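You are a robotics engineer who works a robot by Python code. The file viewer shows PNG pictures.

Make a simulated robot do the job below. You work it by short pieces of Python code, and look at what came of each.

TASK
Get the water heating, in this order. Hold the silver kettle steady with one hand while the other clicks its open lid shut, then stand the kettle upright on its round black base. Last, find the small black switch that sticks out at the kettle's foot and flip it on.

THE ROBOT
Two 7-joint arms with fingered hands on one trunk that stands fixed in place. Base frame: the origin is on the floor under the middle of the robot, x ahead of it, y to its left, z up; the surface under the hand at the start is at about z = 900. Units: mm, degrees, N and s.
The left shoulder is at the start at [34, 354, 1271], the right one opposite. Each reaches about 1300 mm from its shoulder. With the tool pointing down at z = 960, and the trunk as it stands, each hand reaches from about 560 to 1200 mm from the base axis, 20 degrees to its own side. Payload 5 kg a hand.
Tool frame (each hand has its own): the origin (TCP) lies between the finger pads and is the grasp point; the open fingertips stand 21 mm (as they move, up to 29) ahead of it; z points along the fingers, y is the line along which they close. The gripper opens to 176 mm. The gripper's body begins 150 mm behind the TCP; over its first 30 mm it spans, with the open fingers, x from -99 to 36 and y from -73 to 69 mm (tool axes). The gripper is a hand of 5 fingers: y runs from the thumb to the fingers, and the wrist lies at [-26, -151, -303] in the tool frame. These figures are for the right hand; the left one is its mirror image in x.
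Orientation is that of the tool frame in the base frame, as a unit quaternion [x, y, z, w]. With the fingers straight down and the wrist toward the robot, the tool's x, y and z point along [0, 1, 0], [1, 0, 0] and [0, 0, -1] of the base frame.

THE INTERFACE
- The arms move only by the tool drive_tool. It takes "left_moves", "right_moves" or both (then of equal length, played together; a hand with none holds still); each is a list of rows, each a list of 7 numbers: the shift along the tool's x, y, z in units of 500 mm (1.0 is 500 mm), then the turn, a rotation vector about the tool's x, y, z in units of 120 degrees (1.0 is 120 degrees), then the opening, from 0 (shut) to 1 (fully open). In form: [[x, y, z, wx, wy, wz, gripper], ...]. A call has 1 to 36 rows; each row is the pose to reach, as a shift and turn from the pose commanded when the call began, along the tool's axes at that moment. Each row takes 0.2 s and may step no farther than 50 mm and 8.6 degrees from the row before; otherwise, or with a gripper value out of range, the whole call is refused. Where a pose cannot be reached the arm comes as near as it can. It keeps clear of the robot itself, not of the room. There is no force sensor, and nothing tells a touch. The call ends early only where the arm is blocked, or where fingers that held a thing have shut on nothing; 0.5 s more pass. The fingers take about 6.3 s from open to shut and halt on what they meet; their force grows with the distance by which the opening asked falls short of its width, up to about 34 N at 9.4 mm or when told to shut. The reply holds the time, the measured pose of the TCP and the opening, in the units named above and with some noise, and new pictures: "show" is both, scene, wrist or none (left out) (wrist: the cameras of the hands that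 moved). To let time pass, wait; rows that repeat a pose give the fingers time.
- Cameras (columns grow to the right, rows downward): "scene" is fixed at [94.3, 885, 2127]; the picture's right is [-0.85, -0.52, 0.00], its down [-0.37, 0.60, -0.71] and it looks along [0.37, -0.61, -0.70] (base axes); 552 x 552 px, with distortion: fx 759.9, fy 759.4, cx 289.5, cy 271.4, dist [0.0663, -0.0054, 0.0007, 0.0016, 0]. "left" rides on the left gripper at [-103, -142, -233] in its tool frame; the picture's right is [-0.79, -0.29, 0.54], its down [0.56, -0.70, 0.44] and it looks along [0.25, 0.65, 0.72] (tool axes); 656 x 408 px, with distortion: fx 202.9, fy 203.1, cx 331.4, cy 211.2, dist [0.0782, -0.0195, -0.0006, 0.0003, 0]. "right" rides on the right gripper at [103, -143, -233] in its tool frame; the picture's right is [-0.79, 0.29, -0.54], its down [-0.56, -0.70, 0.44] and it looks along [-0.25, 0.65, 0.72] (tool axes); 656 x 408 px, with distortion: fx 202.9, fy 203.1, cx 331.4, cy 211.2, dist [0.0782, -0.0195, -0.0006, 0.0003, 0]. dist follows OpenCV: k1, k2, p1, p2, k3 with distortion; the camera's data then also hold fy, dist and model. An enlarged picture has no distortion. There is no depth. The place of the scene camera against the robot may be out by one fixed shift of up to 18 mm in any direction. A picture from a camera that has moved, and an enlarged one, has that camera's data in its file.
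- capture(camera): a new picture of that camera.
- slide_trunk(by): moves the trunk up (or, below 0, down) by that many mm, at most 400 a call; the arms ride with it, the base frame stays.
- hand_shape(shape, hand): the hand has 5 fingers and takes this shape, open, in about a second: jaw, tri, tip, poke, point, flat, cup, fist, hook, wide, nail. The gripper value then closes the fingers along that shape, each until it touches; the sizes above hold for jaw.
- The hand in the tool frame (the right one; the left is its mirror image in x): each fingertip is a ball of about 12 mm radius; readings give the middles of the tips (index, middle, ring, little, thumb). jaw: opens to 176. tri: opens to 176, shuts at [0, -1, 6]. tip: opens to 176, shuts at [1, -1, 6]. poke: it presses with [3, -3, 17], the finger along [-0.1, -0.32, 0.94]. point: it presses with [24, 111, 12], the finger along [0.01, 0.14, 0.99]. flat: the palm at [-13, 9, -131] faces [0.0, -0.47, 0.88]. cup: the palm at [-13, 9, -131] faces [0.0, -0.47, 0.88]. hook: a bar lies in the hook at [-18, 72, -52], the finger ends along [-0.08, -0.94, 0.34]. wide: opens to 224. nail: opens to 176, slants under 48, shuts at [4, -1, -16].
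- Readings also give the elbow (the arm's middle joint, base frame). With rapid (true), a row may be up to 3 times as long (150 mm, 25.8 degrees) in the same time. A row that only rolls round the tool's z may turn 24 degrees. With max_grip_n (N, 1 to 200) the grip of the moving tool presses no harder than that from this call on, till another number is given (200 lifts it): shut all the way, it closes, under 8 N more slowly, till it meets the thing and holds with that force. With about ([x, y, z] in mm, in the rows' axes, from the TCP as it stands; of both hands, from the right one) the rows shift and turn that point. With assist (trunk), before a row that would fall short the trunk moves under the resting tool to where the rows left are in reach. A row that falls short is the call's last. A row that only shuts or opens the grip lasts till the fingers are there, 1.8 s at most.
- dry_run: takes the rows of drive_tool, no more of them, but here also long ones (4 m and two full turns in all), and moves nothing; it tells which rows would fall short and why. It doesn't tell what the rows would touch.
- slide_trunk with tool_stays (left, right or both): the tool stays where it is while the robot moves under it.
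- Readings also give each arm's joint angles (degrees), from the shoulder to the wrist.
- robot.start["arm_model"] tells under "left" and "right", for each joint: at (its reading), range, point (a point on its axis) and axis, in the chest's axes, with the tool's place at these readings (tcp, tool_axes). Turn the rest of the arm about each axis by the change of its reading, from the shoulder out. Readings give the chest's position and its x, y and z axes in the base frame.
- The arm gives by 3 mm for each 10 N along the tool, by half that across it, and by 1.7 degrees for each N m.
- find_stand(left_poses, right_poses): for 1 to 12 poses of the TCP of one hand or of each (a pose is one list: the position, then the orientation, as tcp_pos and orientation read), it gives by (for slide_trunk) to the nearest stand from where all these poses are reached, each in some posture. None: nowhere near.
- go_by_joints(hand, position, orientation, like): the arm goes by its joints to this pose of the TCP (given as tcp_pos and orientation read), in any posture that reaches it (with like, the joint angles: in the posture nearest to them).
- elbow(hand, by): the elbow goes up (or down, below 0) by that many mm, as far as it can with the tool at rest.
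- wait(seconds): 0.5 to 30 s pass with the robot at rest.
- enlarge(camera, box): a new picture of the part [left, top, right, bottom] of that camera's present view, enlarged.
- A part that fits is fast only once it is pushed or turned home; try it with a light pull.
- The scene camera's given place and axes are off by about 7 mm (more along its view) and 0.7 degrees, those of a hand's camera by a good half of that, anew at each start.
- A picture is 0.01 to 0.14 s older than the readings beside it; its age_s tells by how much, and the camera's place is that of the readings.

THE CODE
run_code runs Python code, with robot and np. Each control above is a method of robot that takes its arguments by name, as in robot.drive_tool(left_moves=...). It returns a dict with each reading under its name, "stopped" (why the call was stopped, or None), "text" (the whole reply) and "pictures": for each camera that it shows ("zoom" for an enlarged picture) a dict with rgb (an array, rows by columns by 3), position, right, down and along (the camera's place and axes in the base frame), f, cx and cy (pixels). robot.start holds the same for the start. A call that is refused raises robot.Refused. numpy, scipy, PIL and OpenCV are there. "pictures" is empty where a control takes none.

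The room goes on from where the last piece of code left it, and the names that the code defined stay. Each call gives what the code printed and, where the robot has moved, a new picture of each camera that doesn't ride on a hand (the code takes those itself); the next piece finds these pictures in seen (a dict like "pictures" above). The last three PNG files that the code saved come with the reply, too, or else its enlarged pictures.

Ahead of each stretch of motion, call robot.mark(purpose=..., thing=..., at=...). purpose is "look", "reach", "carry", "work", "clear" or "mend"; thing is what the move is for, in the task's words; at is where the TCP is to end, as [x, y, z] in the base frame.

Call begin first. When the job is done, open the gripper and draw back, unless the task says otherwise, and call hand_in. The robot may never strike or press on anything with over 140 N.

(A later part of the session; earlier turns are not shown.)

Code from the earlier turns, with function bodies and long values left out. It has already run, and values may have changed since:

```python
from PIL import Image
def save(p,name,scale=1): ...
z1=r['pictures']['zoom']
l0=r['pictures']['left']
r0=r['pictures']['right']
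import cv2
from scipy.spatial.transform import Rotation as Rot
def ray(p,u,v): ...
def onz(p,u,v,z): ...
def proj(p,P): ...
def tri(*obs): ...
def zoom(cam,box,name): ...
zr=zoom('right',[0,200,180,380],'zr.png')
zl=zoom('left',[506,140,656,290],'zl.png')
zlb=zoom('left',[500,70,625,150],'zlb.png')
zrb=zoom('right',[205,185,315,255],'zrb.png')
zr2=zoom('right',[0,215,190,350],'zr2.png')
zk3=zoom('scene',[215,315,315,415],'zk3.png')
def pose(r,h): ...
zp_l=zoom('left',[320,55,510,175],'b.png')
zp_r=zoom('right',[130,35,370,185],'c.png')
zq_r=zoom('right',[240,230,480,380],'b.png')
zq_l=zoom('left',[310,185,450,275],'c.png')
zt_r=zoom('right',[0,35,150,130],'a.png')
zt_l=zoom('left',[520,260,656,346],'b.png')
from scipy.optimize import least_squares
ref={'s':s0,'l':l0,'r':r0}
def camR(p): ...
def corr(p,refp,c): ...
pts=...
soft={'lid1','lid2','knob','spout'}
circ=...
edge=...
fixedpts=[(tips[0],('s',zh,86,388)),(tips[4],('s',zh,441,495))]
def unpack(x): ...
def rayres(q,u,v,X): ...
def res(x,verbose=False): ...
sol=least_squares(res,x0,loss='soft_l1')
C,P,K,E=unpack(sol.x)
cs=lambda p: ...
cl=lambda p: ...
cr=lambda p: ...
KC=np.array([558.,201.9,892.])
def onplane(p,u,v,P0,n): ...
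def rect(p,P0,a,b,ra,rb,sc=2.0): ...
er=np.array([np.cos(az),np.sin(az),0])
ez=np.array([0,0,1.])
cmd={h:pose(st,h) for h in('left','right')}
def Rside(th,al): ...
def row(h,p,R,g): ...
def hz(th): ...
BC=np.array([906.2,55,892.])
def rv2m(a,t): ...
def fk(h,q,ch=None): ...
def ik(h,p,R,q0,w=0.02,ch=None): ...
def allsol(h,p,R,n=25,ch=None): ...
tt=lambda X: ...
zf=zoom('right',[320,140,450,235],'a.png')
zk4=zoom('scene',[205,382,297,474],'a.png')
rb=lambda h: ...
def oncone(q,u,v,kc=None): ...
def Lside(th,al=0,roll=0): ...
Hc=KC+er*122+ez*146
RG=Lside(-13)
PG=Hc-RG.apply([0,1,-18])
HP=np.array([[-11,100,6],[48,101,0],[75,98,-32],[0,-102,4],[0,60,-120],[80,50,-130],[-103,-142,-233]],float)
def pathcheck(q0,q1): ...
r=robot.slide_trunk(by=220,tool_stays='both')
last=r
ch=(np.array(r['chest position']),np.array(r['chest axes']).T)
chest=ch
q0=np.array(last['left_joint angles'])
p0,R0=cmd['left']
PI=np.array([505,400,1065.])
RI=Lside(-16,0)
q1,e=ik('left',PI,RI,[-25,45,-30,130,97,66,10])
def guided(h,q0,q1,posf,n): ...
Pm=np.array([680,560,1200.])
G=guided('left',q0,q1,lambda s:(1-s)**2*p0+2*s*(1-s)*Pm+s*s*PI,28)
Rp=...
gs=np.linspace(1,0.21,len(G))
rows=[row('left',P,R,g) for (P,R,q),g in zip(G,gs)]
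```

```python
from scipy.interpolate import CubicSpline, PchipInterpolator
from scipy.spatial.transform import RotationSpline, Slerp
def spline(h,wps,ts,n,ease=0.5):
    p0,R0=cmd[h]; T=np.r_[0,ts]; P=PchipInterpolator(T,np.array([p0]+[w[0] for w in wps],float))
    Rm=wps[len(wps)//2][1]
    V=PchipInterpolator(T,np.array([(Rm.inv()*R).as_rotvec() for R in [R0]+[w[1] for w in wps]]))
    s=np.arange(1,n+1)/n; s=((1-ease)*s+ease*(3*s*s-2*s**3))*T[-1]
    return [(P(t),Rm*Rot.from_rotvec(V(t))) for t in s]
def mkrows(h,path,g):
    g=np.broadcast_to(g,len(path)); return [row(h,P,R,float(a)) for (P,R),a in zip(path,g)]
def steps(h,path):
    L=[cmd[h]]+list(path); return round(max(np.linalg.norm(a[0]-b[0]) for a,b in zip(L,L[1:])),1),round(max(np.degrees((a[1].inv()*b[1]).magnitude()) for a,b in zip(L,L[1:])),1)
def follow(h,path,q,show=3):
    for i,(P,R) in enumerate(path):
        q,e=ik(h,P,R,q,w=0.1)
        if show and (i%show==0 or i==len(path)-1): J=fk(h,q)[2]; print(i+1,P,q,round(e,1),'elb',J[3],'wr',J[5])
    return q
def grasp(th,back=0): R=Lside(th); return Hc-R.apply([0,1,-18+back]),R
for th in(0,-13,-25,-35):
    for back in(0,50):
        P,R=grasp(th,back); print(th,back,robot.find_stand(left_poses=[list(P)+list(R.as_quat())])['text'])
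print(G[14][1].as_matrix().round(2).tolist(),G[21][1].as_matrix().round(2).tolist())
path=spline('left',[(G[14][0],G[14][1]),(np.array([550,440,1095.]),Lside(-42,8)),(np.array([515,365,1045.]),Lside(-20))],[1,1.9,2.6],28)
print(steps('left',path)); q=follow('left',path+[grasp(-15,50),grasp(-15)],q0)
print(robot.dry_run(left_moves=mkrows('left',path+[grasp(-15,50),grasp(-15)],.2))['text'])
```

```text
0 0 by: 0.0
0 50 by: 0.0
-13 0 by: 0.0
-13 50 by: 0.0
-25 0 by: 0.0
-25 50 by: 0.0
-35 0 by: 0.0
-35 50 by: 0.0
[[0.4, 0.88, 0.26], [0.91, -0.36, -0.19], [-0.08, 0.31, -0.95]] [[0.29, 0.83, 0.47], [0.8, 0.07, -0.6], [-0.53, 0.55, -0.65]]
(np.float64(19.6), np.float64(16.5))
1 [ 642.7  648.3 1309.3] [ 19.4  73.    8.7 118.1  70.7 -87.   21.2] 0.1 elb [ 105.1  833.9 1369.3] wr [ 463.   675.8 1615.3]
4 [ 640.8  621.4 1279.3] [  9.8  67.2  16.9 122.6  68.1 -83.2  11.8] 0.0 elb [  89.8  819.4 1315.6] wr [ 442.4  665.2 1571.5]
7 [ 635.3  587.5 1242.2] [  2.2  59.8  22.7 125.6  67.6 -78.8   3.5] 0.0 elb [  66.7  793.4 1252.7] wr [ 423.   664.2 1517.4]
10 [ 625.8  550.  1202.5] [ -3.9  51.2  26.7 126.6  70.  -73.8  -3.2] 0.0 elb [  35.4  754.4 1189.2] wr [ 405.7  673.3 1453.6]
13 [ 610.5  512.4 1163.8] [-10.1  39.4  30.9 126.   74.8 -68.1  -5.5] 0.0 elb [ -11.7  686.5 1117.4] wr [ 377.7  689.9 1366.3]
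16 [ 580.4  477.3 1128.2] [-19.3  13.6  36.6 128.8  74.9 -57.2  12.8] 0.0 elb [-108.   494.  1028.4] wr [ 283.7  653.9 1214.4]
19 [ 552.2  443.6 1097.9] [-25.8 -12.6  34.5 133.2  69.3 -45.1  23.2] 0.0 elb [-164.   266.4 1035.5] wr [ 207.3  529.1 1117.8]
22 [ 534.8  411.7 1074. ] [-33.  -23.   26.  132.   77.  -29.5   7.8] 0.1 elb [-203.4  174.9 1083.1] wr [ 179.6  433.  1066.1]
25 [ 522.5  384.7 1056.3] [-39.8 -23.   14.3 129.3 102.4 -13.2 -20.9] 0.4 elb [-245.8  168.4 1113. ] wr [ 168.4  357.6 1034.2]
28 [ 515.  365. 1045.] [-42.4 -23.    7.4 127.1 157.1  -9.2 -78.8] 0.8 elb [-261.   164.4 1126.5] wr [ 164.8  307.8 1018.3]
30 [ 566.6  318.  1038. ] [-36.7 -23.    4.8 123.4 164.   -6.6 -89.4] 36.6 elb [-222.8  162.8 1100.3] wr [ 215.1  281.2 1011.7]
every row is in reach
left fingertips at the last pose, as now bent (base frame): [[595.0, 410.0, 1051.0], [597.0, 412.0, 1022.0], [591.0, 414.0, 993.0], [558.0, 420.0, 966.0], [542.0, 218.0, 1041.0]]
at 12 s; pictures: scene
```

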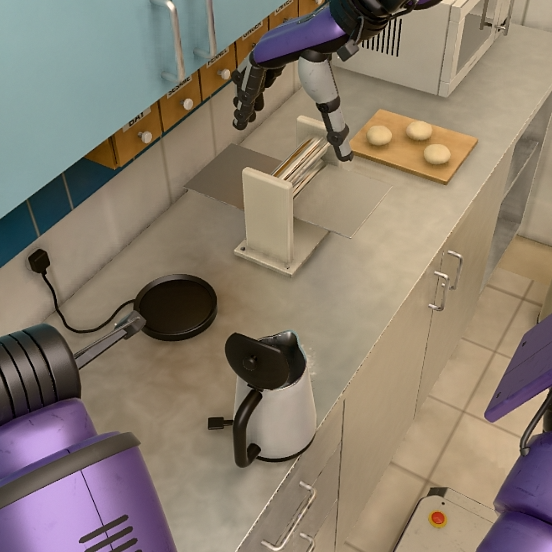

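```python
PG,RG=grasp(-13)
tail=[grasp(-13,50),grasp(-13),(PG+ez*50,RG),(PG+BC-KC+ez*50,RG),(PG+BC-KC+ez*10,RG)]
PI,RI=np.array([512,352,1043.]),Lside(-17)
cands={'slerp':spline('left',[(np.array([590,500,1160.]),Slerp([0,1],Rot.concatenate([R0,RI]))(0.5)),(PI,RI)],[1,2],24),
'via':spline('left',[(np.array([600,510,1165.]),G[19][1]),(np.array([545,425,1085.]),Lside(-35,12,8)),(PI,RI)],[1.5,2.4,3],24)}
for n,path in cands.items():
    print(n,steps('left',path),robot.dry_run(left_moves=mkrows('left',path+tail,.2))['text'].split('\n')[0])
    for sg in(60,-60):
        print('  ',sg,robot.dry_run(left_moves=mkrows('left',path+[(PG,RG),(PG+[50,0,0],RG*Rot.from_rotvec(np.radians(sg)*np.array([0,.6,.8])))],.2))['text'].split('\n')[0])
```

```text
slerp (np.float64(22.4), np.float64(5.8)) left hand would fall short: row 25 (row 25: the arm would meet the robot's body; short by 16.0 mm and 3.0 degrees; another posture of the arm reaches the last pose; with assist the robot looks for a place from which the rows are in reach)
   60 left hand would fall short: row 25 (row 25: the arm would meet the robot's body; short by 41.0 mm and 3.0 degrees; another posture of the arm reaches the last pose; with assist the robot looks for a place from which the rows are in reach)
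   -60 left hand would fall short: row 25 (row 25: the arm would meet the robot's body; short by 41.0 mm and 3.0 degrees; another posture of the arm reaches the last pose; with assist the robot looks for a place from which the rows are in reach)
via (np.float64(22.1), np.float64(14.2)) every row is in reach
   60 every row is in reach
   -60 every row is in reach
at 14 s; pictures: scene
```

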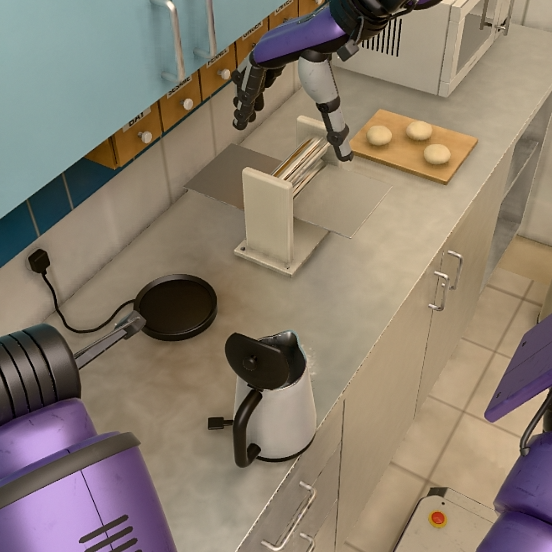

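```python
def retime(h,path,n,ease=0.6,wrot=5):
    L=[cmd[h]]+list(path); d=np.r_[0,np.cumsum([np.hypot(np.linalg.norm(a[0]-b[0]),wrot*np.degrees((a[1].inv()*b[1]).magnitude()))+1e-6 for a,b in zip(L,L[1:])])]
    s=np.arange(1,n+1)/n; s=np.minimum(((1-ease)*s+ease*(3*s*s-2*s**3))*d[-1],d[-1]); S=Slerp(d,Rot.concatenate([a[1] for a in L])); P=np.array([a[0] for a in L])
    return [(np.array([np.interp(t,d,P[:,k]) for k in range(3)]),S(t)) for t in s]
def go(h,path,g,**kw):
    global last,chest
    r=robot.drive_tool(**{h+'_moves':mkrows(h,path,g)},**kw); last=r
    chest=(np.array(r['chest position']),np.array(r['chest axes']).T)
    p,R=pose(r,h); short='short' in r['text']
    print('stopped',r['stopped'],'clock',r['clock'],'tcp',p,'err',p-path[-1][0],np.degrees((R*path[-1][1].inv()).as_rotvec()),'open',r[h+'_opening'],'\n q',r[h+'_joint angles'],'elbow',r[h+'_elbow'],'\n tips',r[h+'_fingertips'])
    if r['stopped'] or short: print(r['text']); cmd[h]=(p,R)
    else: cmd[h]=path[-1]
    return r
PI,RI=np.array([508,352,1043.]),Lside(-17)
path=retime('left',spline('left',[(np.array([600,510,1165.]),G[19][1]),(np.array([542,425,1085.]),Lside(-35,12,8)),(PI,RI)],[1.2,2.3,3],200,0),28)
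t=robot.dry_run(left_moves=mkrows('left',path+tail,.2))['text'].split('\n')[0]; print(steps('left',path),t)
if t.startswith('every') and steps('left',path)[1]<8.5:
    robot.mark(purpose='reach',thing='silver kettle',at=[round(a) for a in PG])
    r=go('left',path,0.21,show='wrist'); l2=r['pictures']['left']; save(l2,'a.png',1.5)
    zs=zoom('scene',[190,330,390,530],'b.png')
```

```text
(np.float64(25.4), np.float64(7.3)) every row is in reach
stopped None clock 23.1 tcp [ 506.   350.9 1044.3] err [-2.  -1.1  1.3] [-0.2  0.  -0.2] open 37.2 
 q [-43.2, -2.2, -6.4, 127.4, 69.5, 24.3, 16.0] elbow [-292.7, 330.1, 1104.3] 
 tips [[-11.4, 31.1, 7.3], [19.2, 31.0, 5.5], [47.9, 32.1, 0.1], [74.9, 35.6, -20.5], [0.1, -32.2, 5.0]]
b.png (552, 552, 3) 2100.7 274.8 -159.8
at 23 s; pictures: scene, a.png, b.png
```

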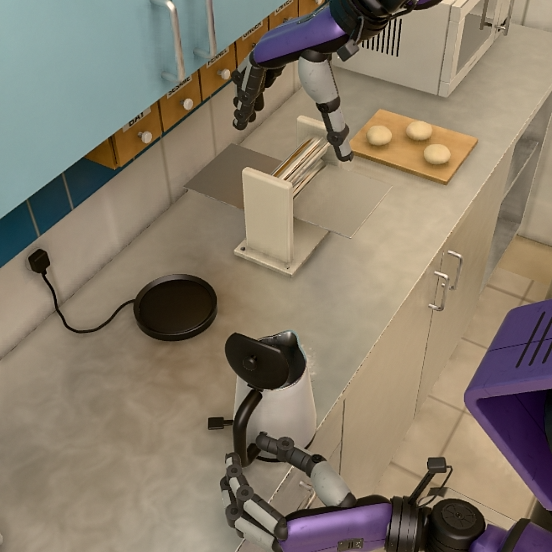

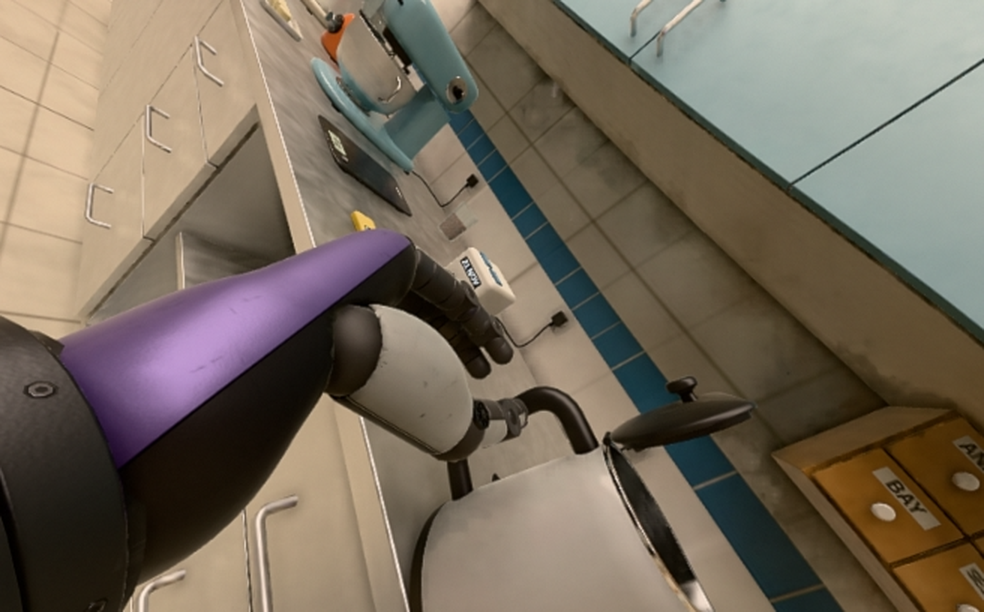

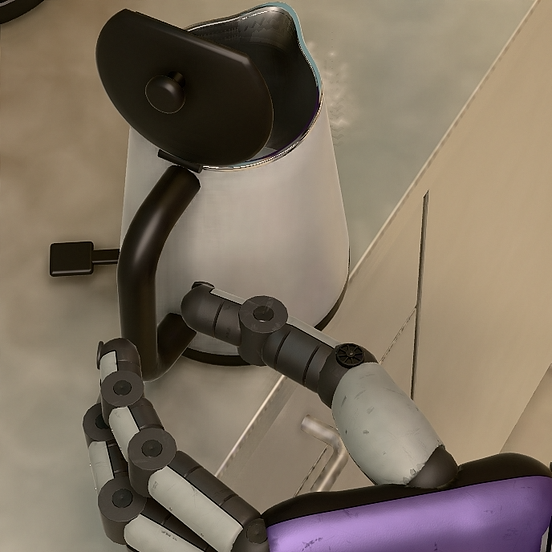

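```python
zl2=zoom('left',[290,225,520,370],'c.png')
c2=lambda p:corr(p,l2,C['l'])
p,R=pose(last,'left'); tl=p+R.apply(last['left_fingertips']); print(tl); print('scene tips',proj(cs(zs),tl)); print('cam tips',proj(c2(zl2),tl))
print('plug2',proj(c2(l2),[1127.8,571.6,1051])*1.5,'bay',proj(c2(l2),[948.2,9.7,1307])*1.5)
zl3=zoom('left',[250,200,560,408],'b.png')
Image.fromarray(rect(c2(zl3),KC,er,ez,(-40,180),(-20,330),2.6)).save('a.png')
```

```text
c.png (412, 656, 3) 598.6 124.0 -39.1
[[ 522.2  378.5 1055.6]
 [ 520.4  378.8 1025. ]
 [ 515.6  381.4  996.3]
 [ 496.9  390.8  969.3]
 [ 501.2  318.7 1044.3]]
scene tips [[120.8 353.5]
 [126.2 383. ]
 [133.5 415.1]
 [153.1 464.2]
 [206.4 304.3]]
cam tips [[137.3  32. ]
 [ 89.2  61.5]
 [ 41.1  84.2]
 [-24.3  93. ]
 [156.4 153.9]]
plug2 [[557.7 320.6]] bay [[882.8 516.4]]
b.png (412, 656, 3) 423.4 187.7 22.9
at 23 s; pictures: c.png, b.png, a.png
```

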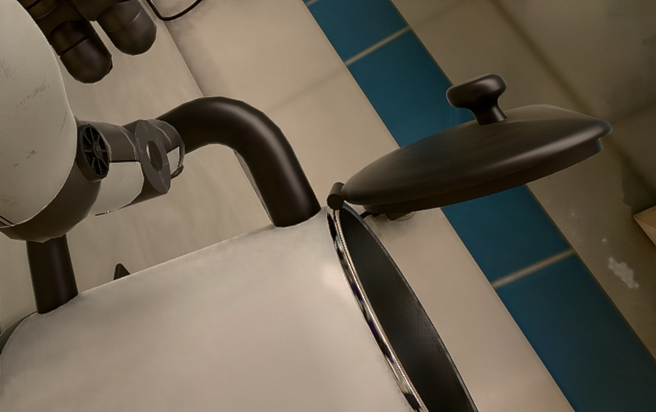

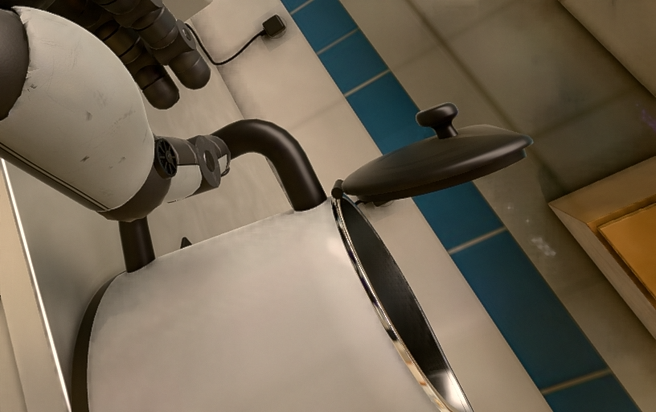

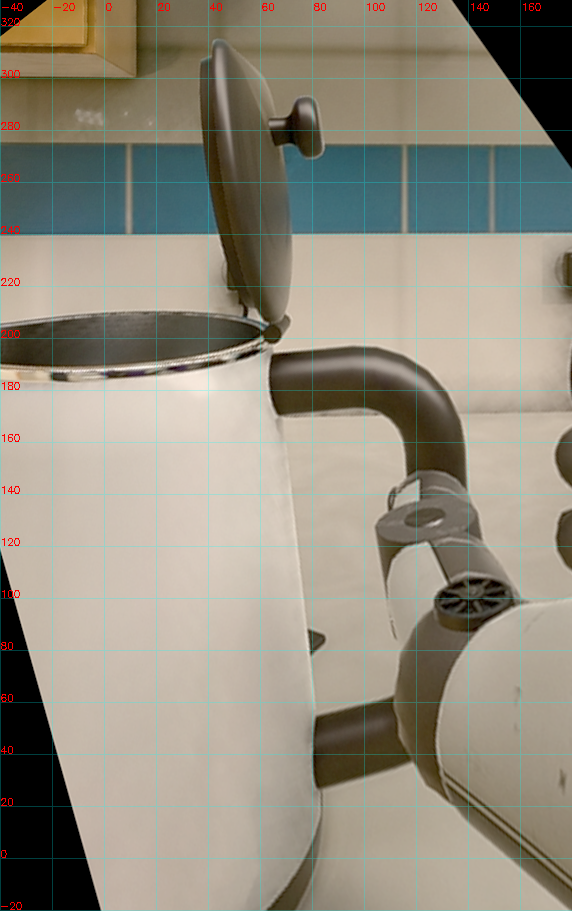

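```python
ref['m']=l2
pts['plug2'].append(('m',zl3,274,27)); pts['bay'].append(('m',l2,883.5/1.5,512/1.5))
pts['knob']=[('s',zk3,194,266),('r',zr2,129,103),('m',zl2,476,90)]
pts['hingeN']=[('s',zk3,265,416),('m',zl2,335,201)]
pts['stem']=[('s',zk3,215,238),('m',zl2,491,118)]; soft.add('stem')
pts['lid2'].append(('m',zl2,608,127))
circ['rim'].append(('m',zl3,[(334,215),(352,275),(385,350),(418,405)]))
circ['foot'].append(('m',zl3,[(73,400),(73,350),(83,305)]))
edge.append(('m',l2,[(232/1.5,10/1.5),(291/1.5,235/1.5),(362/1.5,430/1.5),(405/1.5,595/1.5)]))
fixedpts+=[(tl[0],('s',zs,118,359)),(tl[4],('s',zs,203,308))]
names=list(pts); X0=[tri(*[(p,u,v) for _,p,u,v in pts[n]])[0] for n in names]
_un=unpack
def unpack(x):
    a=_un(x); a[0]['m']=a[0]['l']; return a
x0=np.r_[sol.x[:18],np.ravel(X0),sol.x[-15:]]
sol=least_squares(res,x0,loss='soft_l1'); res(sol.x,True); C,P,K,E=unpack(sol.x); print({k:np.round(v,2).tolist() for k,v in C.items()})
print(proj(cs(zs),tl[[0,4]]),proj(c2(zl2),tl[:2]))
KC=np.array([K['foot'][0],K['foot'][1],E[2]]); BC=np.array([K['base_top'][0],K['base_top'][1],E[2]])
Image.fromarray(rect(c2(zl3),KC,er,ez,(-40,180),(-20,330),2.6)).save('a.png')
```

```text
plug [1122.6  198.  1054.7] [np.float64(0.2), np.float64(0.3), np.float64(0.4)]
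plugcord [1122.1  198.  1016. ] [np.float64(0.1), np.float64(1.1), np.float64(1.2)]
plug2 [1119.   568.6 1057.5] [np.float64(1.4), np.float64(0.3), np.float64(1.8)]
tile [1137.6  374.9 1092.9] [np.float64(0.2), np.float64(0.3)]
tile2 [1136.8  473.9 1094. ] [np.float64(0.5), np.float64(0.6)]
bolt1 [ 875.  -166.6  913.9] [np.float64(0.4), np.float64(0.2)]
bolt2 [ 754.6 -167.   913.9] [np.float64(0.2), np.float64(0.1)]
sheet [ 612.5 -395.8 1054.2] [np.float64(0.1), np.float64(0.0)]
bay [ 941.2   13.  1312. ] [np.float64(1.1), np.float64(1.1), np.float64(1.4)]
btn1 [ 877.4  639.6 1007.4] [np.float64(0.2), np.float64(0.3)]
btn2 [ 876.3  682.2 1011.7] [np.float64(0.4), np.float64(0.6)]
btn3 [ 849.1  639.2 1008.6] [np.float64(0.5), np.float64(0.7)]
btn4 [ 848.7  682.  1010. ] [np.float64(0.3), np.float64(0.4)]
sw1 [667.8 262.  915.4] [np.float64(0.2), np.float64(0.4), np.float64(0.6)]
sw2 [653.9 282.6 918.9] [np.float64(0.3), np.float64(1.3), np.float64(1.1)]
sw3 [645.8 243.8 912.2] [np.float64(0.1), np.float64(0.0)]
sw4 [634.  260.8 908.3] [np.float64(0.1), np.float64(0.1)]
spout [ 561.2  120.5 1088. ] [np.float64(0.1), np.float64(0.0)]
lid1 [ 601.3  249.4 1193.4] [np.float64(0.6), np.float64(0.2)]
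lid2 [ 501.7  251.5 1199. ] [np.float64(0.7), np.float64(2.5), np.float64(0.6)]
knob [ 550.   279.6 1175.2] [np.float64(0.3), np.float64(1.1), np.float64(0.6)]
hingeN [ 533.2  268.6 1099.5] [np.float64(1.1), np.float64(0.2)]
stem [ 548.   268.7 1173.8] [np.float64(0.3), np.float64(0.1)]
base_top [903.1  56.8 917.   90.4] s [-0.5  0.8 -0.1 -0.1 -0.   0.8 -0.2 -0.9  0.   0.8 -0.   0.   0.5]
base_top [903.1  56.8 917.   90.4] l [ 0.1 -1.  -1.6  0.2  1.2  2.2  1.9  0.1  0.8  0.5  0.6 -0.  -0.3]
base_top [903.1  56.8 917.   90.4] r [-0.8  0.7  0.2  0.5  0.   0.  -1.5 -3.1 -1.2 -0.6 -1.3]
base_in [903.1  56.8 910.8  79.5] s [-0.6  0.2  1.7  0.5  0.5 -0.1 -0.1]
base_in [903.1  56.8 910.8  79.5] l [-0.2 -2.1 -2.4 -0.6  2.7  0.5]
base_in [903.1  56.8 910.8  79.5] r [ 0.1 -0.8 -0.5  0.4  1.3 -0.3]
base_bot [903.1  56.8 895.7  90.5] s [ 0.6 -0.5  1.7  0.   0.1]
base_bot [903.1  56.8 895.7  90.5] l [ 0.3 -0.4 -0.4 -0.2  1.1]
base_bot [903.1  56.8 895.7  90.5] r [-0.8 -1.2  0.3 -0.2]
foot [556.9 201.4 896.7  79.5] s [-0.6 -0.4 -0.3  0.2  0.2]
foot [556.9 201.4 896.7  79.5] s [ 0.8 -0.5]
foot [556.9 201.4 896.7  79.5] l [-0.5  1.  -0.1 -0.6  0.1]
foot [556.9 201.4 896.7  79.5] r [-1.3 -1.7 -0.   1.5  2.4]
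foot [556.9 201.4 896.7  79.5] m [-3.9  0.7  6. ]
rim [ 556.9  201.4 1087.2   60.3] s [-0.3 -0.3  0.2 -0.2 -0.2  0.  -0.5]
rim [ 556.9  201.4 1087.2   60.3] r [ 0.3  0.  -0.1 -0.4  0.3  0.1  0.7  0.8]
rim [ 556.9  201.4 1087.2   60.3] m [-4.6 -6.6  1.3  2.6]
edge (np.float64(484.82391050772856), np.float64(-6.217925390930644), np.float64(895.684012192287)) [ 1.7  0.2 -0.3 -0.3]
edge (np.float64(484.82391050772856), np.float64(-6.217925390930644), np.float64(895.684012192287)) [-4.8]
edge (np.float64(484.82391050772856), np.float64(-6.217925390930644), np.float64(895.684012192287)) [2.3 2.6 2.1]
edge (np.float64(484.82391050772856), np.float64(-6.217925390930644), np.float64(895.684012192287)) [ 1.1 -0.8 -4.4]
edge (np.float64(484.82391050772856), np.float64(-6.217925390930644), np.float64(895.684012192287)) [-0.9]
edge (np.float64(484.82391050772856), np.float64(-6.217925390930644), np.float64(895.684012192287)) [-12.7 -22.1   1.4   3.4]
{'s': [2.01, 2.8, -4.42, 0.01, -0.39, 0.6], 'l': [1.37, -6.04, -1.99, -0.48, -0.01, -0.01], 'r': [-0.79, 2.31, -0.98, -0.18, -0.15, -0.08], 'm': [1.37, -6.04, -1.99, -0.48, -0.01, -0.01]}
[[117.  357. ]
 [203.3 307.7]] [[136.   36.8]
 [ 88.3  66. ]]
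at 23 s; pictures: a.png
```

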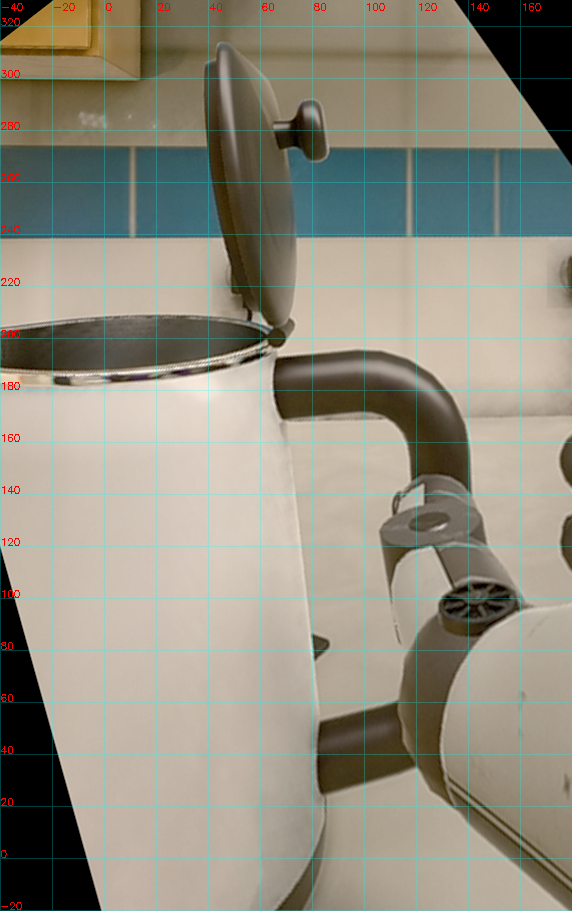

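```python
def avgpose(L,show=True):
    Ps=np.array([p['position'] for p in L]); Rs=Rot.from_matrix(np.array([camR(p) for p in L])); Rm=Rs.mean()
    if show: print('pos sd',Ps.std(0).round(2).tolist(),'rot sd',np.degrees((Rs*Rm.inv()).as_rotvec()).std(0).round(2).tolist())
    M=Rm.as_matrix()
    for p in L: p['position']=Ps.mean(0); p['right'],p['down'],p['along']=M[:,0],M[:,1],M[:,2]
avgpose([l0,zl,zlb,zp_l,zq_l,zt_l]); avgpose([r0,zr,zrb,zr2,zp_r,zq_r,zt_r,zf])
ex=[robot.capture(camera='left')['pictures']['left'] for i in range(4)]
avgpose([l2,zl2,zl3]+ex)
r=robot.capture(camera='left'); print(r['text'])
p,R=cmd['left']; print('cam from cmd',p+R.apply([-103,-142,-233]),l2['position'])
p,R=pose(last,'left'); print('cam from meas',p+R.apply([-103,-142,-233]))
zl4=zoom('left',[295,205,395,290],'a.png'); zs2=zoom('scene',[210,385,310,485],'b.png')
avgpose([l2,zl2,zl3,zl4]+ex)
```

```text
pos sd [0.0, 0.0, 0.0] rot sd [0.0, 0.0, 0.0]
pos sd [0.0, 0.0, 0.0] rot sd [0.0, 0.0, 0.0]
pos sd [0.0, 0.0, 0.0] rot sd [0.0, 0.0, 0.0]
taken
cam from cmd [ 243.7  284.3 1146. ] [ 241.5  284.9 1148.1]
cam from meas [ 241.4  284.7 1147.6]
a.png (412, 656, 3) 993.6 262.2 30.3
b.png (552, 552, 3) 4204.9 439.0 -625.9
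pos sd [0.0, 0.0, 0.0] rot sd [0.0, 0.0, 0.0]
at 23 s; pictures: a.png, b.png
```

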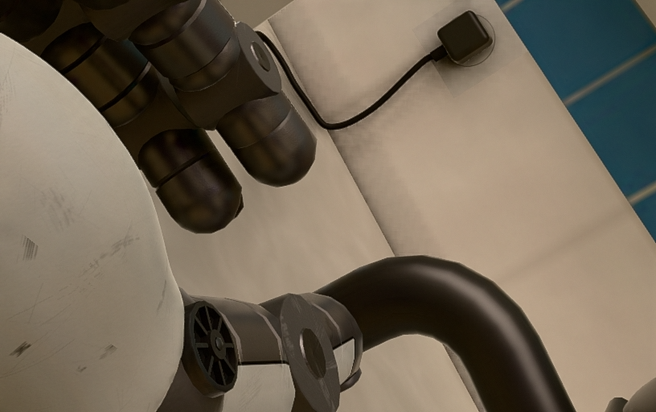

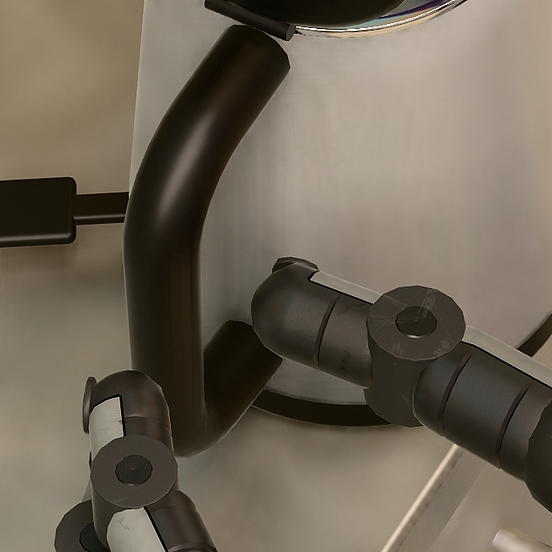

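```python
pts['plug2'][-1]=('m',zl4,465,38)
pts.pop('lid2');pts.pop('lid1');pts.pop('stem');pts.pop('knob')
pts['rootT']=[('s',zk4,311,69),('m',zl2,298,218)]; pts['rootB']=[('s',zk4,306,390),('m',zl2,58,305)]
fixedpts=fixedpts[:2]+[(tl[0],('s',zs2,129,409)),(tl[4],('s',zs2,293,311)),(tl[0],('m',zl4,277,146)),(tl[1],('m',zl4,201,192))]
names=list(pts); X0=[tri(*[(p,u,v) for _,p,u,v in pts[n]])[0] for n in names]
cache={}
def cray(k,p,u,v,T):
    key=(id(p),u,v)
    if key not in cache: cache[key]=ray(p,u,v)
    o,d=cache[key]; return o+T[k][0],T[k][1]@d
aa=np.linspace(0,2*np.pi,181)
def res2(x,verbose=False):
    C,P,K,E=_un(x[:-6]); C['m']=C['l']+x[-6:]; out=[]
    T={k:(camR(ref[k])@C[k][:3],Rot.from_rotvec(camR(ref[k])@np.radians(C[k][3:])).as_matrix()) for k in C}
    for k in 'slr': out+=list(C[k][:3]/(10 if k=='s' else 2.5))+list(C[k][3:]/(0.45 if k=='s' else 0.3))
    out+=list(x[-6:-3]/1.)+list(x[-3:]/.2)
    def rr_(k,p,u,v,X): o,d=cray(k,p,u,v,T); w=X-o; return np.cross(d,w)/np.hypot(np.linalg.norm(w)*0.0015,0.7)
    for n in names:
        rr=[rr_(*o,P[n])/(5 if n in soft else 1) for o in pts[n]]; out+=list(np.ravel(rr))
        if verbose: print(n,P[n],np.linalg.norm(rr,axis=1))
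    for X,o in fixedpts:
        out+=list(rr_(*o,X))
        if verbose: print('tip',o[0],np.array(out[-3:]))
    for n in circ:
        cx,cy,cz,r=K[n]; W=np.c_[cx+r*np.cos(aa),cy+r*np.sin(aa),cz+0*aa]
        for k,p,L in circ[n]:
            rr=[]
            for u,v in L:
                o,d=cray(k,p,u,v,T); i=np.argmin(np.linalg.norm(np.cross(W-o,d),axis=1)); t=np.array([-np.sin(aa[i]),np.cos(aa[i]),0]); nn=np.cross(t,d); nn/=np.linalg.norm(nn)
                rr.append((W[i]-o)@nn/1.2)
            out+=rr
            if verbose and n in('rim','foot'): print(n,np.array(K[n]),k,np.array(rr))
    for k,p,L in edge:
        rr=[]
        for u,v in L:
            o,d=cray(k,p,u,v,T); nn=np.cross([E[1]/1000,1,0],d); nn/=np.linalg.norm(nn); rr.append((np.array([E[0],0,E[2]-1])-o)@nn/2.5)
        out+=rr
        if verbose: print('edge',k,np.array(rr))
    return np.array(out)
x0=np.r_[np.zeros(18),np.ravel(X0),sol.x[-15:],np.zeros(6)]
sol2=least_squares(res2,x0,loss='soft_l1',x_scale='jac',max_nfev=40); res2(sol2.x,True); C,P,K,E=_un(sol2.x[:-6]); C['m']=C['l']+sol2.x[-6:]
print({k:np.round(v,2).tolist() for k,v in C.items()},np.array(E),{k:np.round(v,1).tolist() for k,v in K.items()})
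c2=lambda p:corr(p,l2,C['m'])
KC=np.array([K['foot'][0],K['foot'][1],E[2]]); BC=np.array([K['base_top'][0],K['base_top'][1],E[2]])
Image.fromarray(np.hstack([rect(c2(zl3),KC,er,ez,(20,160),(0,330),2.6),rect(cs(z1),KC,er,ez,(20,160),(0,330),2.6)])).save('a.png')
```

```text
plug [1122.5  196.9 1055.5] [0.2 0.1 0.2]
plugcord [1122.   196.9 1016.9] [0.1 1.1 1.2]
plug2 [1120.1  567.9 1057.2] [1.  0.1 1.3]
tile [1137.8  373.8 1093.5] [0.3 0.3]
tile2 [1137.2  472.9 1094.4] [0.5 0.5]
bolt1 [ 874.4 -167.3  914.9] [0.4 0.2]
bolt2 [ 754.2 -167.6  914.6] [0.1 0.1]
sheet [ 611.7 -395.6 1055.2] [0.1 0. ]
bay [ 945.4   10.7 1308.7] [0.3 0.1 0.1]
btn1 [ 877.6  638.9 1007.2] [0.  0.1]
btn2 [ 876.4  681.4 1011.6] [0.2 0.2]
btn3 [ 849.4  638.5 1008.4] [0.8 0.9]
btn4 [ 848.7  681.2 1009.8] [0. 0.]
sw1 [668.2 261.6 914.6] [0.4 0.3 0.4]
sw2 [654.2 282.3 918. ] [0.2 1.  0.9]
sw3 [645.5 244.5 913.3] [0.2 0.1]
sw4 [633.8 261.4 909.2] [0. 0.]
spout [ 561.3  120.  1087.3] [0.1 0.1]
hingeN [ 534.6  265.3 1097.7] [0.1 0. ]
rootT [ 549.1  264.9 1075.9] [1.  0.3]
rootB [546.7 280.9 936.8] [0.5 0.2]
tip s [0.4 0.3 0. ]
tip s [-1.   0.  -0.7]
tip s [ 0.1 -0.6  0.3]
tip s [-0.5  0.3 -0.3]
tip m [ 0.2 -0.7 -0.1]
tip m [-0.4  0.7 -0.4]
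foot [557.1 201.4 897.3  79.9] s [-0.4 -0.3 -0.1  0.2  0.1]
foot [557.1 201.4 897.3  79.9] s [ 0.6 -0.5]
foot [557.1 201.4 897.3  79.9] l [-0.4  0.9  0.1 -0.3 -0.1]
foot [557.1 201.4 897.3  79.9] r [-1.  -1.2  0.2  1.3  1.8]
foot [557.1 201.4 897.3  79.9] m [-2.6 -0.3  3. ]
rim [ 557.1  201.4 1086.8   60.3] s [-0.2 -0.2  0.2 -0.1 -0.1  0.1 -0.2]
rim [ 557.1  201.4 1086.8   60.3] r [ 0.  -0.   0.1 -0.  -0.1 -0.2  0.4  0.3]
rim [ 557.1  201.4 1086.8   60.3] m [-2.4 -0.8  1.2  2.1]
edge s [ 0.6  0.  -0.1 -0. ]
edge s [-1.4]
edge l [0.9 1.1 0.9]
edge r [ 0.3 -0.4 -1.7]
edge r [-0.1]
edge m [-4.1 -6.8  0.4  1. ]
{'s': [-0.01, 5.13, -5.7, 0.11, -0.3, 0.66], 'l': [3.21, -1.9, -1.78, -0.12, -0.1, -0.11], 'r': [-0.54, 3.24, -1.16, -0.16, -0.1, -0.02], 'm': [3.31, -1.54, -1.75, -0.31, -0.14, 0.25]} [484.3  -3.4 896.3] {'base_top': [903.1, 55.9, 917.5, 90.5], 'base_in': [903.1, 55.9, 911.7, 79.3], 'base_bot': [903.1, 55.9, 896.3, 90.7], 'foot': [557.1, 201.4, 897.3, 79.9], 'rim': [557.1, 201.4, 1086.8, 60.3]}
at 23 s; pictures: a.png
```

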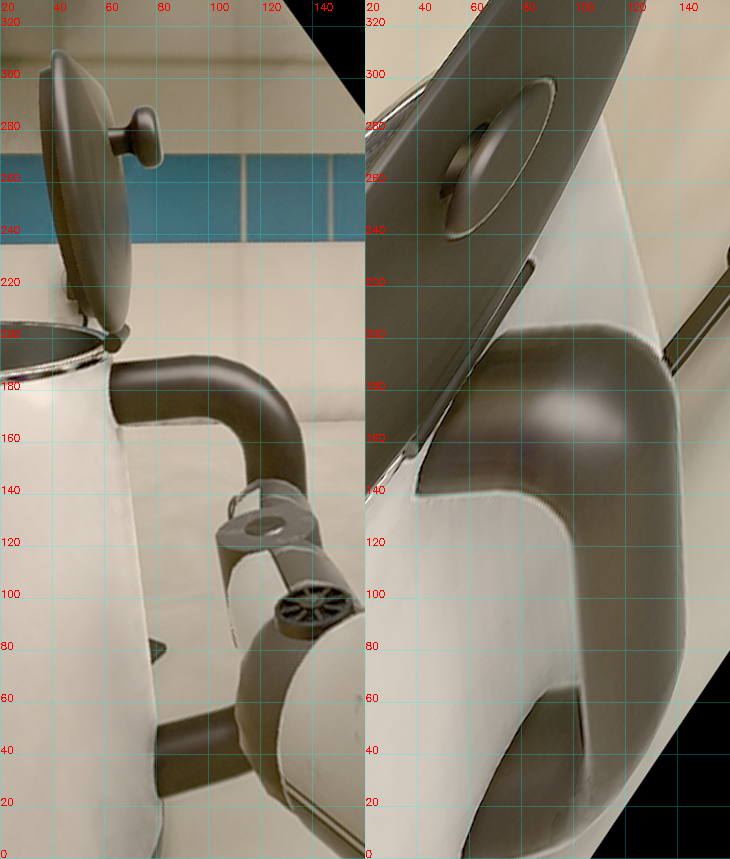

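```python
Hc=np.array([545.5,326,1047.]); 
def grasp(th,back=0): R=Lside(th); return Hc-R.apply([0,1,-17+back])+[1.5,0.5,-0.5],R
PG,RG=grasp(-13)
path=retime('left',spline('left',[grasp(-14,40),grasp(-13,22),grasp(-13)],[1.2,2,3],60,0),8)
print(steps('left',path))
robot.mark(purpose='reach',thing='silver kettle',at=[round(a) for a in PG])
r=go('left',path,0.21,show='wrist'); l3=r['pictures']['left']
zl5=zoom('left',[270,200,430,300],'a.png'); zs3=zoom('scene',[205,375,315,485],'b.png')
```

```text
(np.float64(11.1), np.float64(1.0))
stopped None clock 25.1 tcp [ 562.3  320.  1049.9] err [-1.  -1.7  3.4] [-0.3 -0.1  0.1] open 37.2 
 q [-34.0, 0.4, -15.2, 123.7, 81.0, 36.8, 1.1] elbow [-228.4, 348.9, 1059.4] 
 tips [[-9.8, 31.2, 6.7], [19.2, 31.0, 5.5], [47.9, 32.1, 0.1], [74.9, 35.6, -20.5], [0.1, -32.2, 5.0]]
a.png (412, 656, 3) 843.1 253.1 47.2
b.png (552, 552, 3) 3820.6 424.1 -518.5
at 25 s; pictures: scene, a.png, b.png
```

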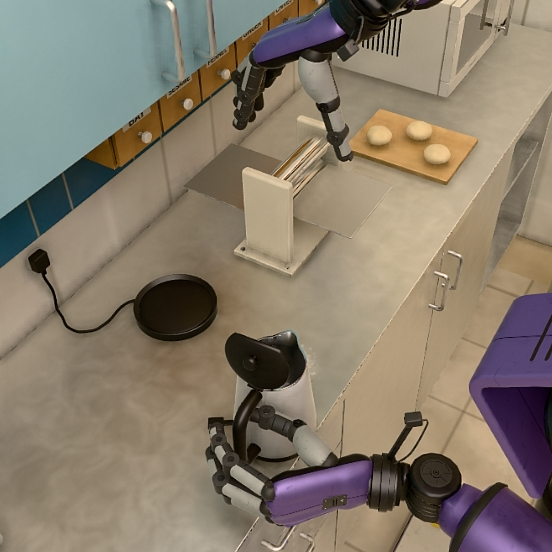

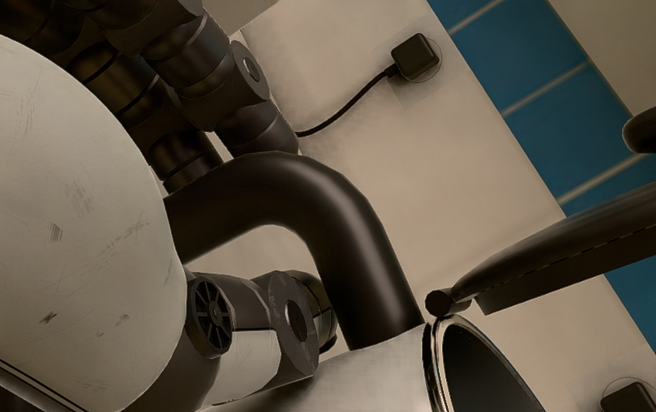

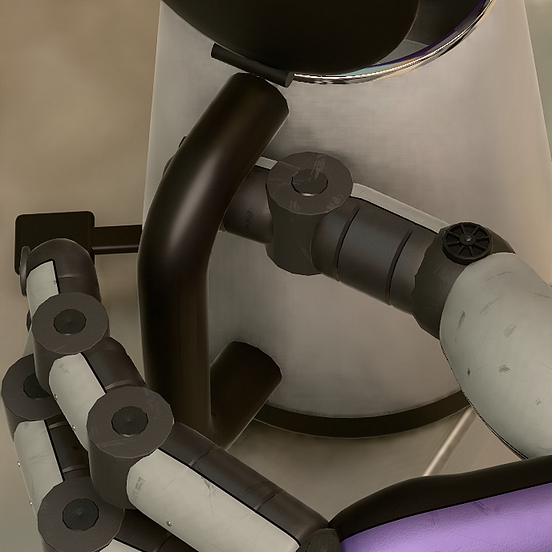

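```python
def cL(p,base): return corr(p,base,(C['l']+C['m'])/2)
def overlay(q,Ps,name,col=(255,0,0),gam=0.7):
    im=(255*(np.asarray(q['rgb'])/255.)**gam).astype(np.uint8).copy()
    for u,v in proj(q,Ps): cv2.circle(im,(int(round(u)),int(round(v))),2,col,-1)
    Image.fromarray(im).save(name)
HM=np.array([(62,178.5),(80,180),(97,181.5),(110,178),(120,169),(125,157),(126,145),(127,120),(128,95),(128.5,70),(122,52),(105,46),(80,38)],float)
def handle(kc,az): return np.array([kc+hz(az)*r+ez*h for r,h in HM])
p,R=pose(last,'left'); tl3=p+R.apply(last['left_fingertips'])
W=np.vstack([handle(KC,95.7),tl3]); overlay(cL(zl5,l3),W,'a.png'); overlay(cs(zs3),W,'b.png')
print(R.inv().apply(handle(KC,95.7)-p))
```

```text
[[-24.7 -58.1   1.7]
 [-26.2 -41.1  -4. ]
 [-27.8 -25.   -9.5]
 [-24.4 -12.6 -13.6]
 [-15.4  -3.1 -16.8]
 [ -3.5   1.7 -18.5]
 [  8.5   2.7 -18.8]
 [ 33.5   3.7 -19.2]
 [ 58.5   4.7 -19.6]
 [ 83.5   5.3 -19.9]
 [101.6  -0.8 -17.9]
 [107.6 -16.9 -12.5]
 [115.8 -40.5  -4.5]]
at 25 s; pictures: a.png, b.png
```

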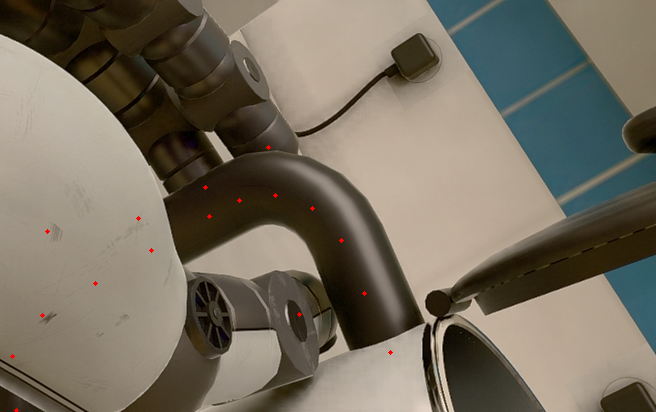

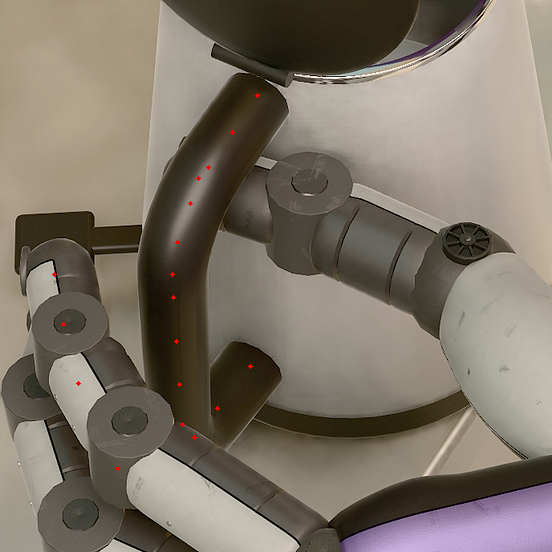

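```python
PG=PG+np.array([0,1.5,-1.5])
robot.mark(purpose='work',thing='silver kettle',at=[round(a) for a in PG])
r=go('left',[(PG,RG)]*5,[0.17,0.13,0.09,0.04,0],show='wrist'); l4=r['pictures']['left']
zl6=zoom('left',[230,190,470,340],'a.png'); zs4=zoom('scene',[190,320,370,500],'b.png')
p,R=pose(last,'left'); W=np.vstack([handle(KC,95.7),p+R.apply(last['left_fingertips'])])
ring=lambda c,r,h,n=24:np.array([c+hz(a)*r+ez*h for a in np.arange(n)*360/n])
W=np.vstack([W,ring(KC,80,1),ring(KC,60.3,191)])
overlay(cL(zl6,l4),W,'a.png'); overlay(cs(zs4),W,'b.png')
```

```text
stopped None clock 27.9 tcp [ 560.9  320.3 1045.8] err [-2.4 -2.9  0.8] [ 0.7  0.2 -0.2] open 13.7 
 q [-33.6, 2.3, -16.0, 123.5, 81.9, 38.4, 0.4] elbow [-227.6, 361.1, 1057.4] 
 tips [[-11.1, 12.1, 5.2], [19.4, 12.9, 3.2], [47.9, 15.7, -0.8], [75.3, 27.1, -21.0], [-0.4, -10.4, 1.7]]
a.png (412, 656, 3) 569.1 279.3 59.6
b.png (552, 552, 3) 2333.2 305.2 -147.6
at 28 s; pictures: scene, a.png, b.png
```

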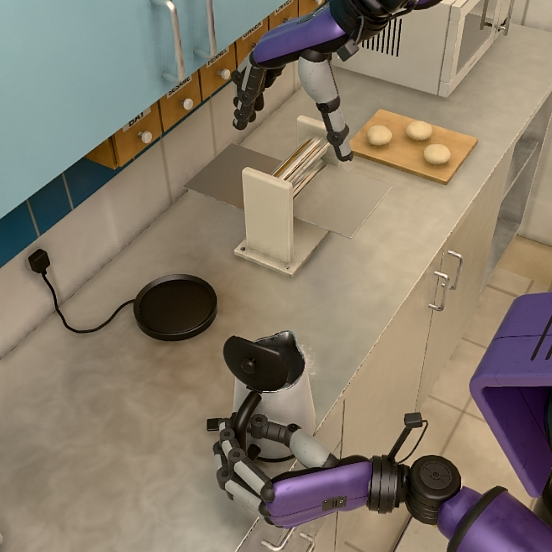

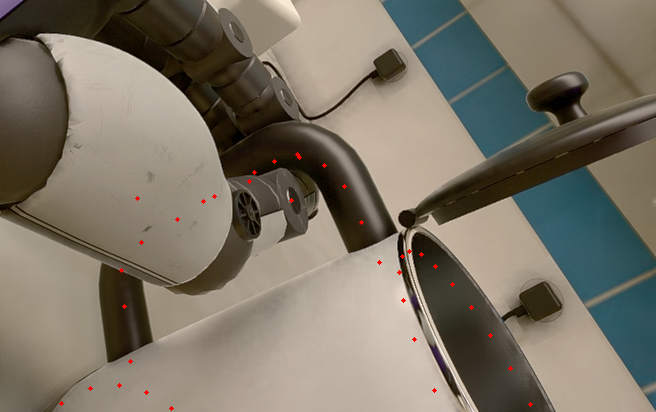

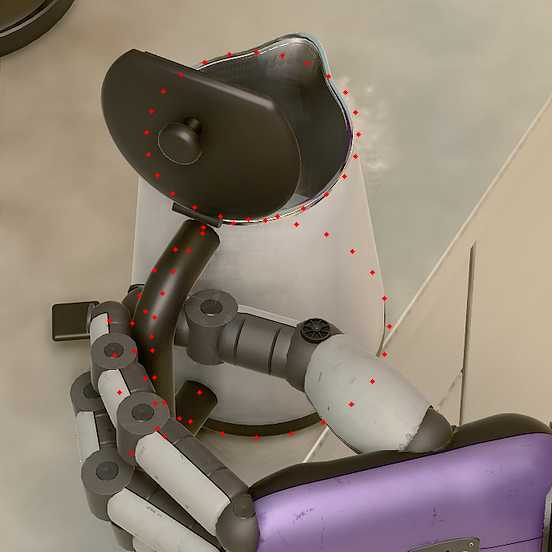

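```python
r1=robot.capture(camera='right')['pictures']['right']
zr3=zoom('right',[0,215,190,350],'a.png'); zs5=zoom('scene',[190,310,350,470],'b.png'); zl7=zoom('left',[230,200,560,408],'c.png')
```

```text
a.png (412, 656, 3) 651.2 1043.0 -12.0
b.png (552, 552, 3) 2623.7 343.1 -132.0
c.png (412, 656, 3) 422.7 208.0 23.1
at 28 s; pictures: a.png, b.png, c.png
```

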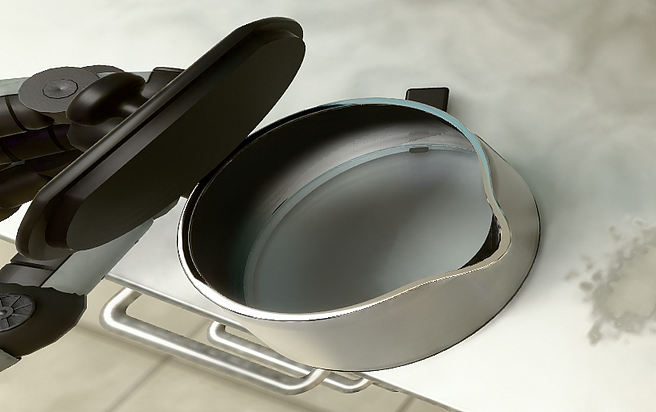

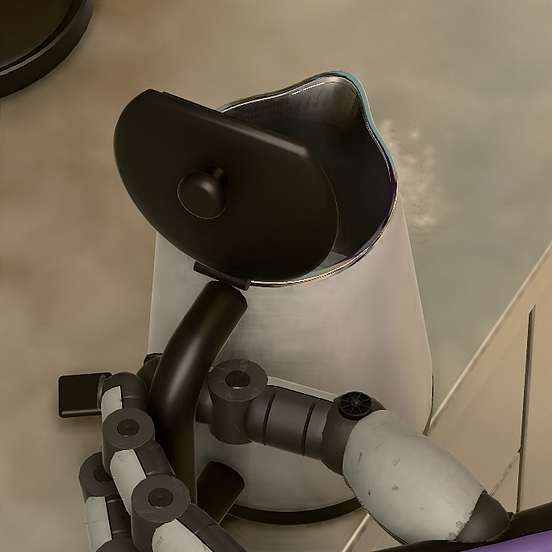

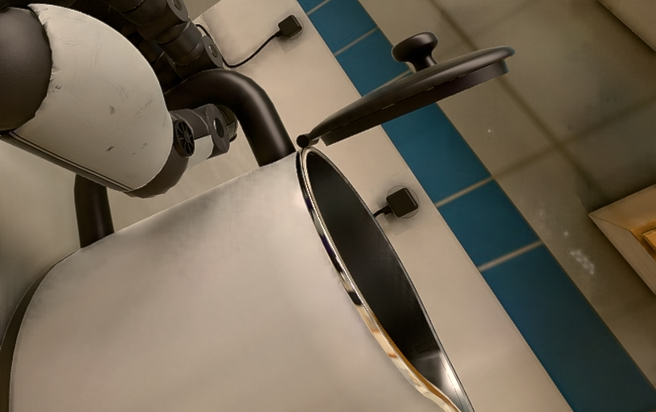

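```python
K0=(KC.copy(),Rot.from_euler('z',95.7,degrees=True))
KF={n:K0[1].inv().apply(P[n]-KC) for n in('hingeN','spout','sw1','sw2','sw3','sw4','rootT','rootB')}; print(KF)
def fitk(points,circles,K1,verbose=True,prior=None):
    PR=[(KF[n],*ray(q,u,v)) for n,q,u,v in points]; CR=[(r,h,*ray(q,u,v)) for (r,h),q,L in circles for u,v in L]
    def f(x):
        R=(Rot.from_rotvec(np.radians(x[3:]))*K1[1]).as_matrix(); t=K1[0]+x[:3]; out=[]
        for X,o,d in PR: out+=list(np.cross(d,R@X+t-o))
        for r,h,o,d in CR:
            W=np.c_[r*np.cos(aa),r*np.sin(aa),h+0*aa]@R.T+t; i=np.argmin(np.linalg.norm(np.cross(W-o,d),axis=1)); nn=np.cross(R@[-np.sin(aa[i]),np.cos(aa[i]),0],d); out.append((W[i]-o)@nn/np.linalg.norm(nn))
        return np.r_[out,x*0.01]
    s=least_squares(f,np.zeros(6),loss='soft_l1'); x=s.x; Kn=(K1[0]+x[:3],Rot.from_rotvec(np.radians(x[3:]))*K1[1])
    if verbose: print('res',s.fun[:-6]); a=Kn[1].apply([1,0,0]); print('foot',Kn[0],'lean to x,y (deg)',np.degrees(Kn[1].apply([0,0,1])[:2]),'handle az',round(np.degrees(np.arctan2(a[1],a[0])),1))
    return Kn
RIM=(60.3,191.5); FOOT=(79.9,1)
qs,qr_,qh=cs(zs5),corr(zr3,r1,C['r']),cL(zl7,l4)
K1=fitk([('hingeN',qs,248,286),('hingeN',qh,302,141),('sw1',qs,59,376),('sw2',qs,58,412),('sw1',qr_,449,89),('sw2',qr_,407,90),('spout',qs,352,76),('spout',qr_,503,256)],
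 [(RIM,qs,[(270,286),(310,283),(350,267),(380,238),(396,200)]),(RIM,qr_,[(178,235),(190,278),(230,309),(290,321),(290,115),(360,98),(420,102)]),(RIM,qh,[(297,180),(312,230),(340,282),(350,187),(390,247)]),(FOOT,qs,[(240,517),(290,524),(340,517)]),(FOOT,qr_,[(540,225),(528,273),(488,324),(428,361)]),(FOOT,qh,[(5,330),(25,290)])],K0)
Image.fromarray(rect(qh,K1[0],K1[1].apply([1,0,0]),K1[1].apply([0,0,1]),(0,140),(160,330),4.5)).save('a.png')
robot.mark(purpose='reach',thing="kettle's open lid",at=[560,320,1200])
r=robot.hand_shape(shape='poke',hand='right'); print(r['right_fingertips'],r['right_opening'],r['left_opening']); last=r
zpk=zoom('scene',[215,10,375,170],'b.png'); zpk2=zoom('right',[260,130,480,290],'c.png')
```

```text
{'hingeN': array([ 65.9,  16. , 201.5]), 'spout': array([-81.4,   3.9, 191. ]), 'sw1': array([  48.9, -116.5,   18.3]), 'sw2': array([  70.9, -104.7,   21.7]), 'sw3': array([ 34.1, -92.2,  17. ]), 'sw4': array([ 52.1, -82.3,  12.9]), 'rootT': array([ 64. ,   1.6, 179.6]), 'rootB': array([80.2,  2.4, 40.5])}
res [-1.1  0.2 -0.6 -0.  -0.3 -0.4 -0.6  1.9 -1.3 -0.9  1.7 -1.3  0.1 -0.4
 -0.1  0.6 -1.1 -0.3 -0.9 -0.  -0.4  1.3 -0.3  0.1  0.5  0.9  1.  -0.2
 -1.  -1.4 -1.  -0.3  0.7 -1.9 -1.4 -0.6 -0.4 -0.2 -1.6  5.   4.4 -0.4
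 -0.6 -0.2 -0.  -0.3  1.1  2.2  0.5  3.2]
foot [556.4 201.7 899. ] lean to x,y (deg) [0.  1.3] handle az 96.7
[[2.8, 10.5, 7.3], [-15.5, -6.1, -78.4], [-44.3, -12.9, -88.5], [-66.9, -13.7, -101.1], [18.2, 0.5, -68.4]] 0.0 7.8
b.png (552, 552, 3) 2626.4 257.1 899.9
c.png (412, 656, 3) 529.8 232.9 208.7
at 30 s; pictures: scene, a.png, b.png, c.png
```

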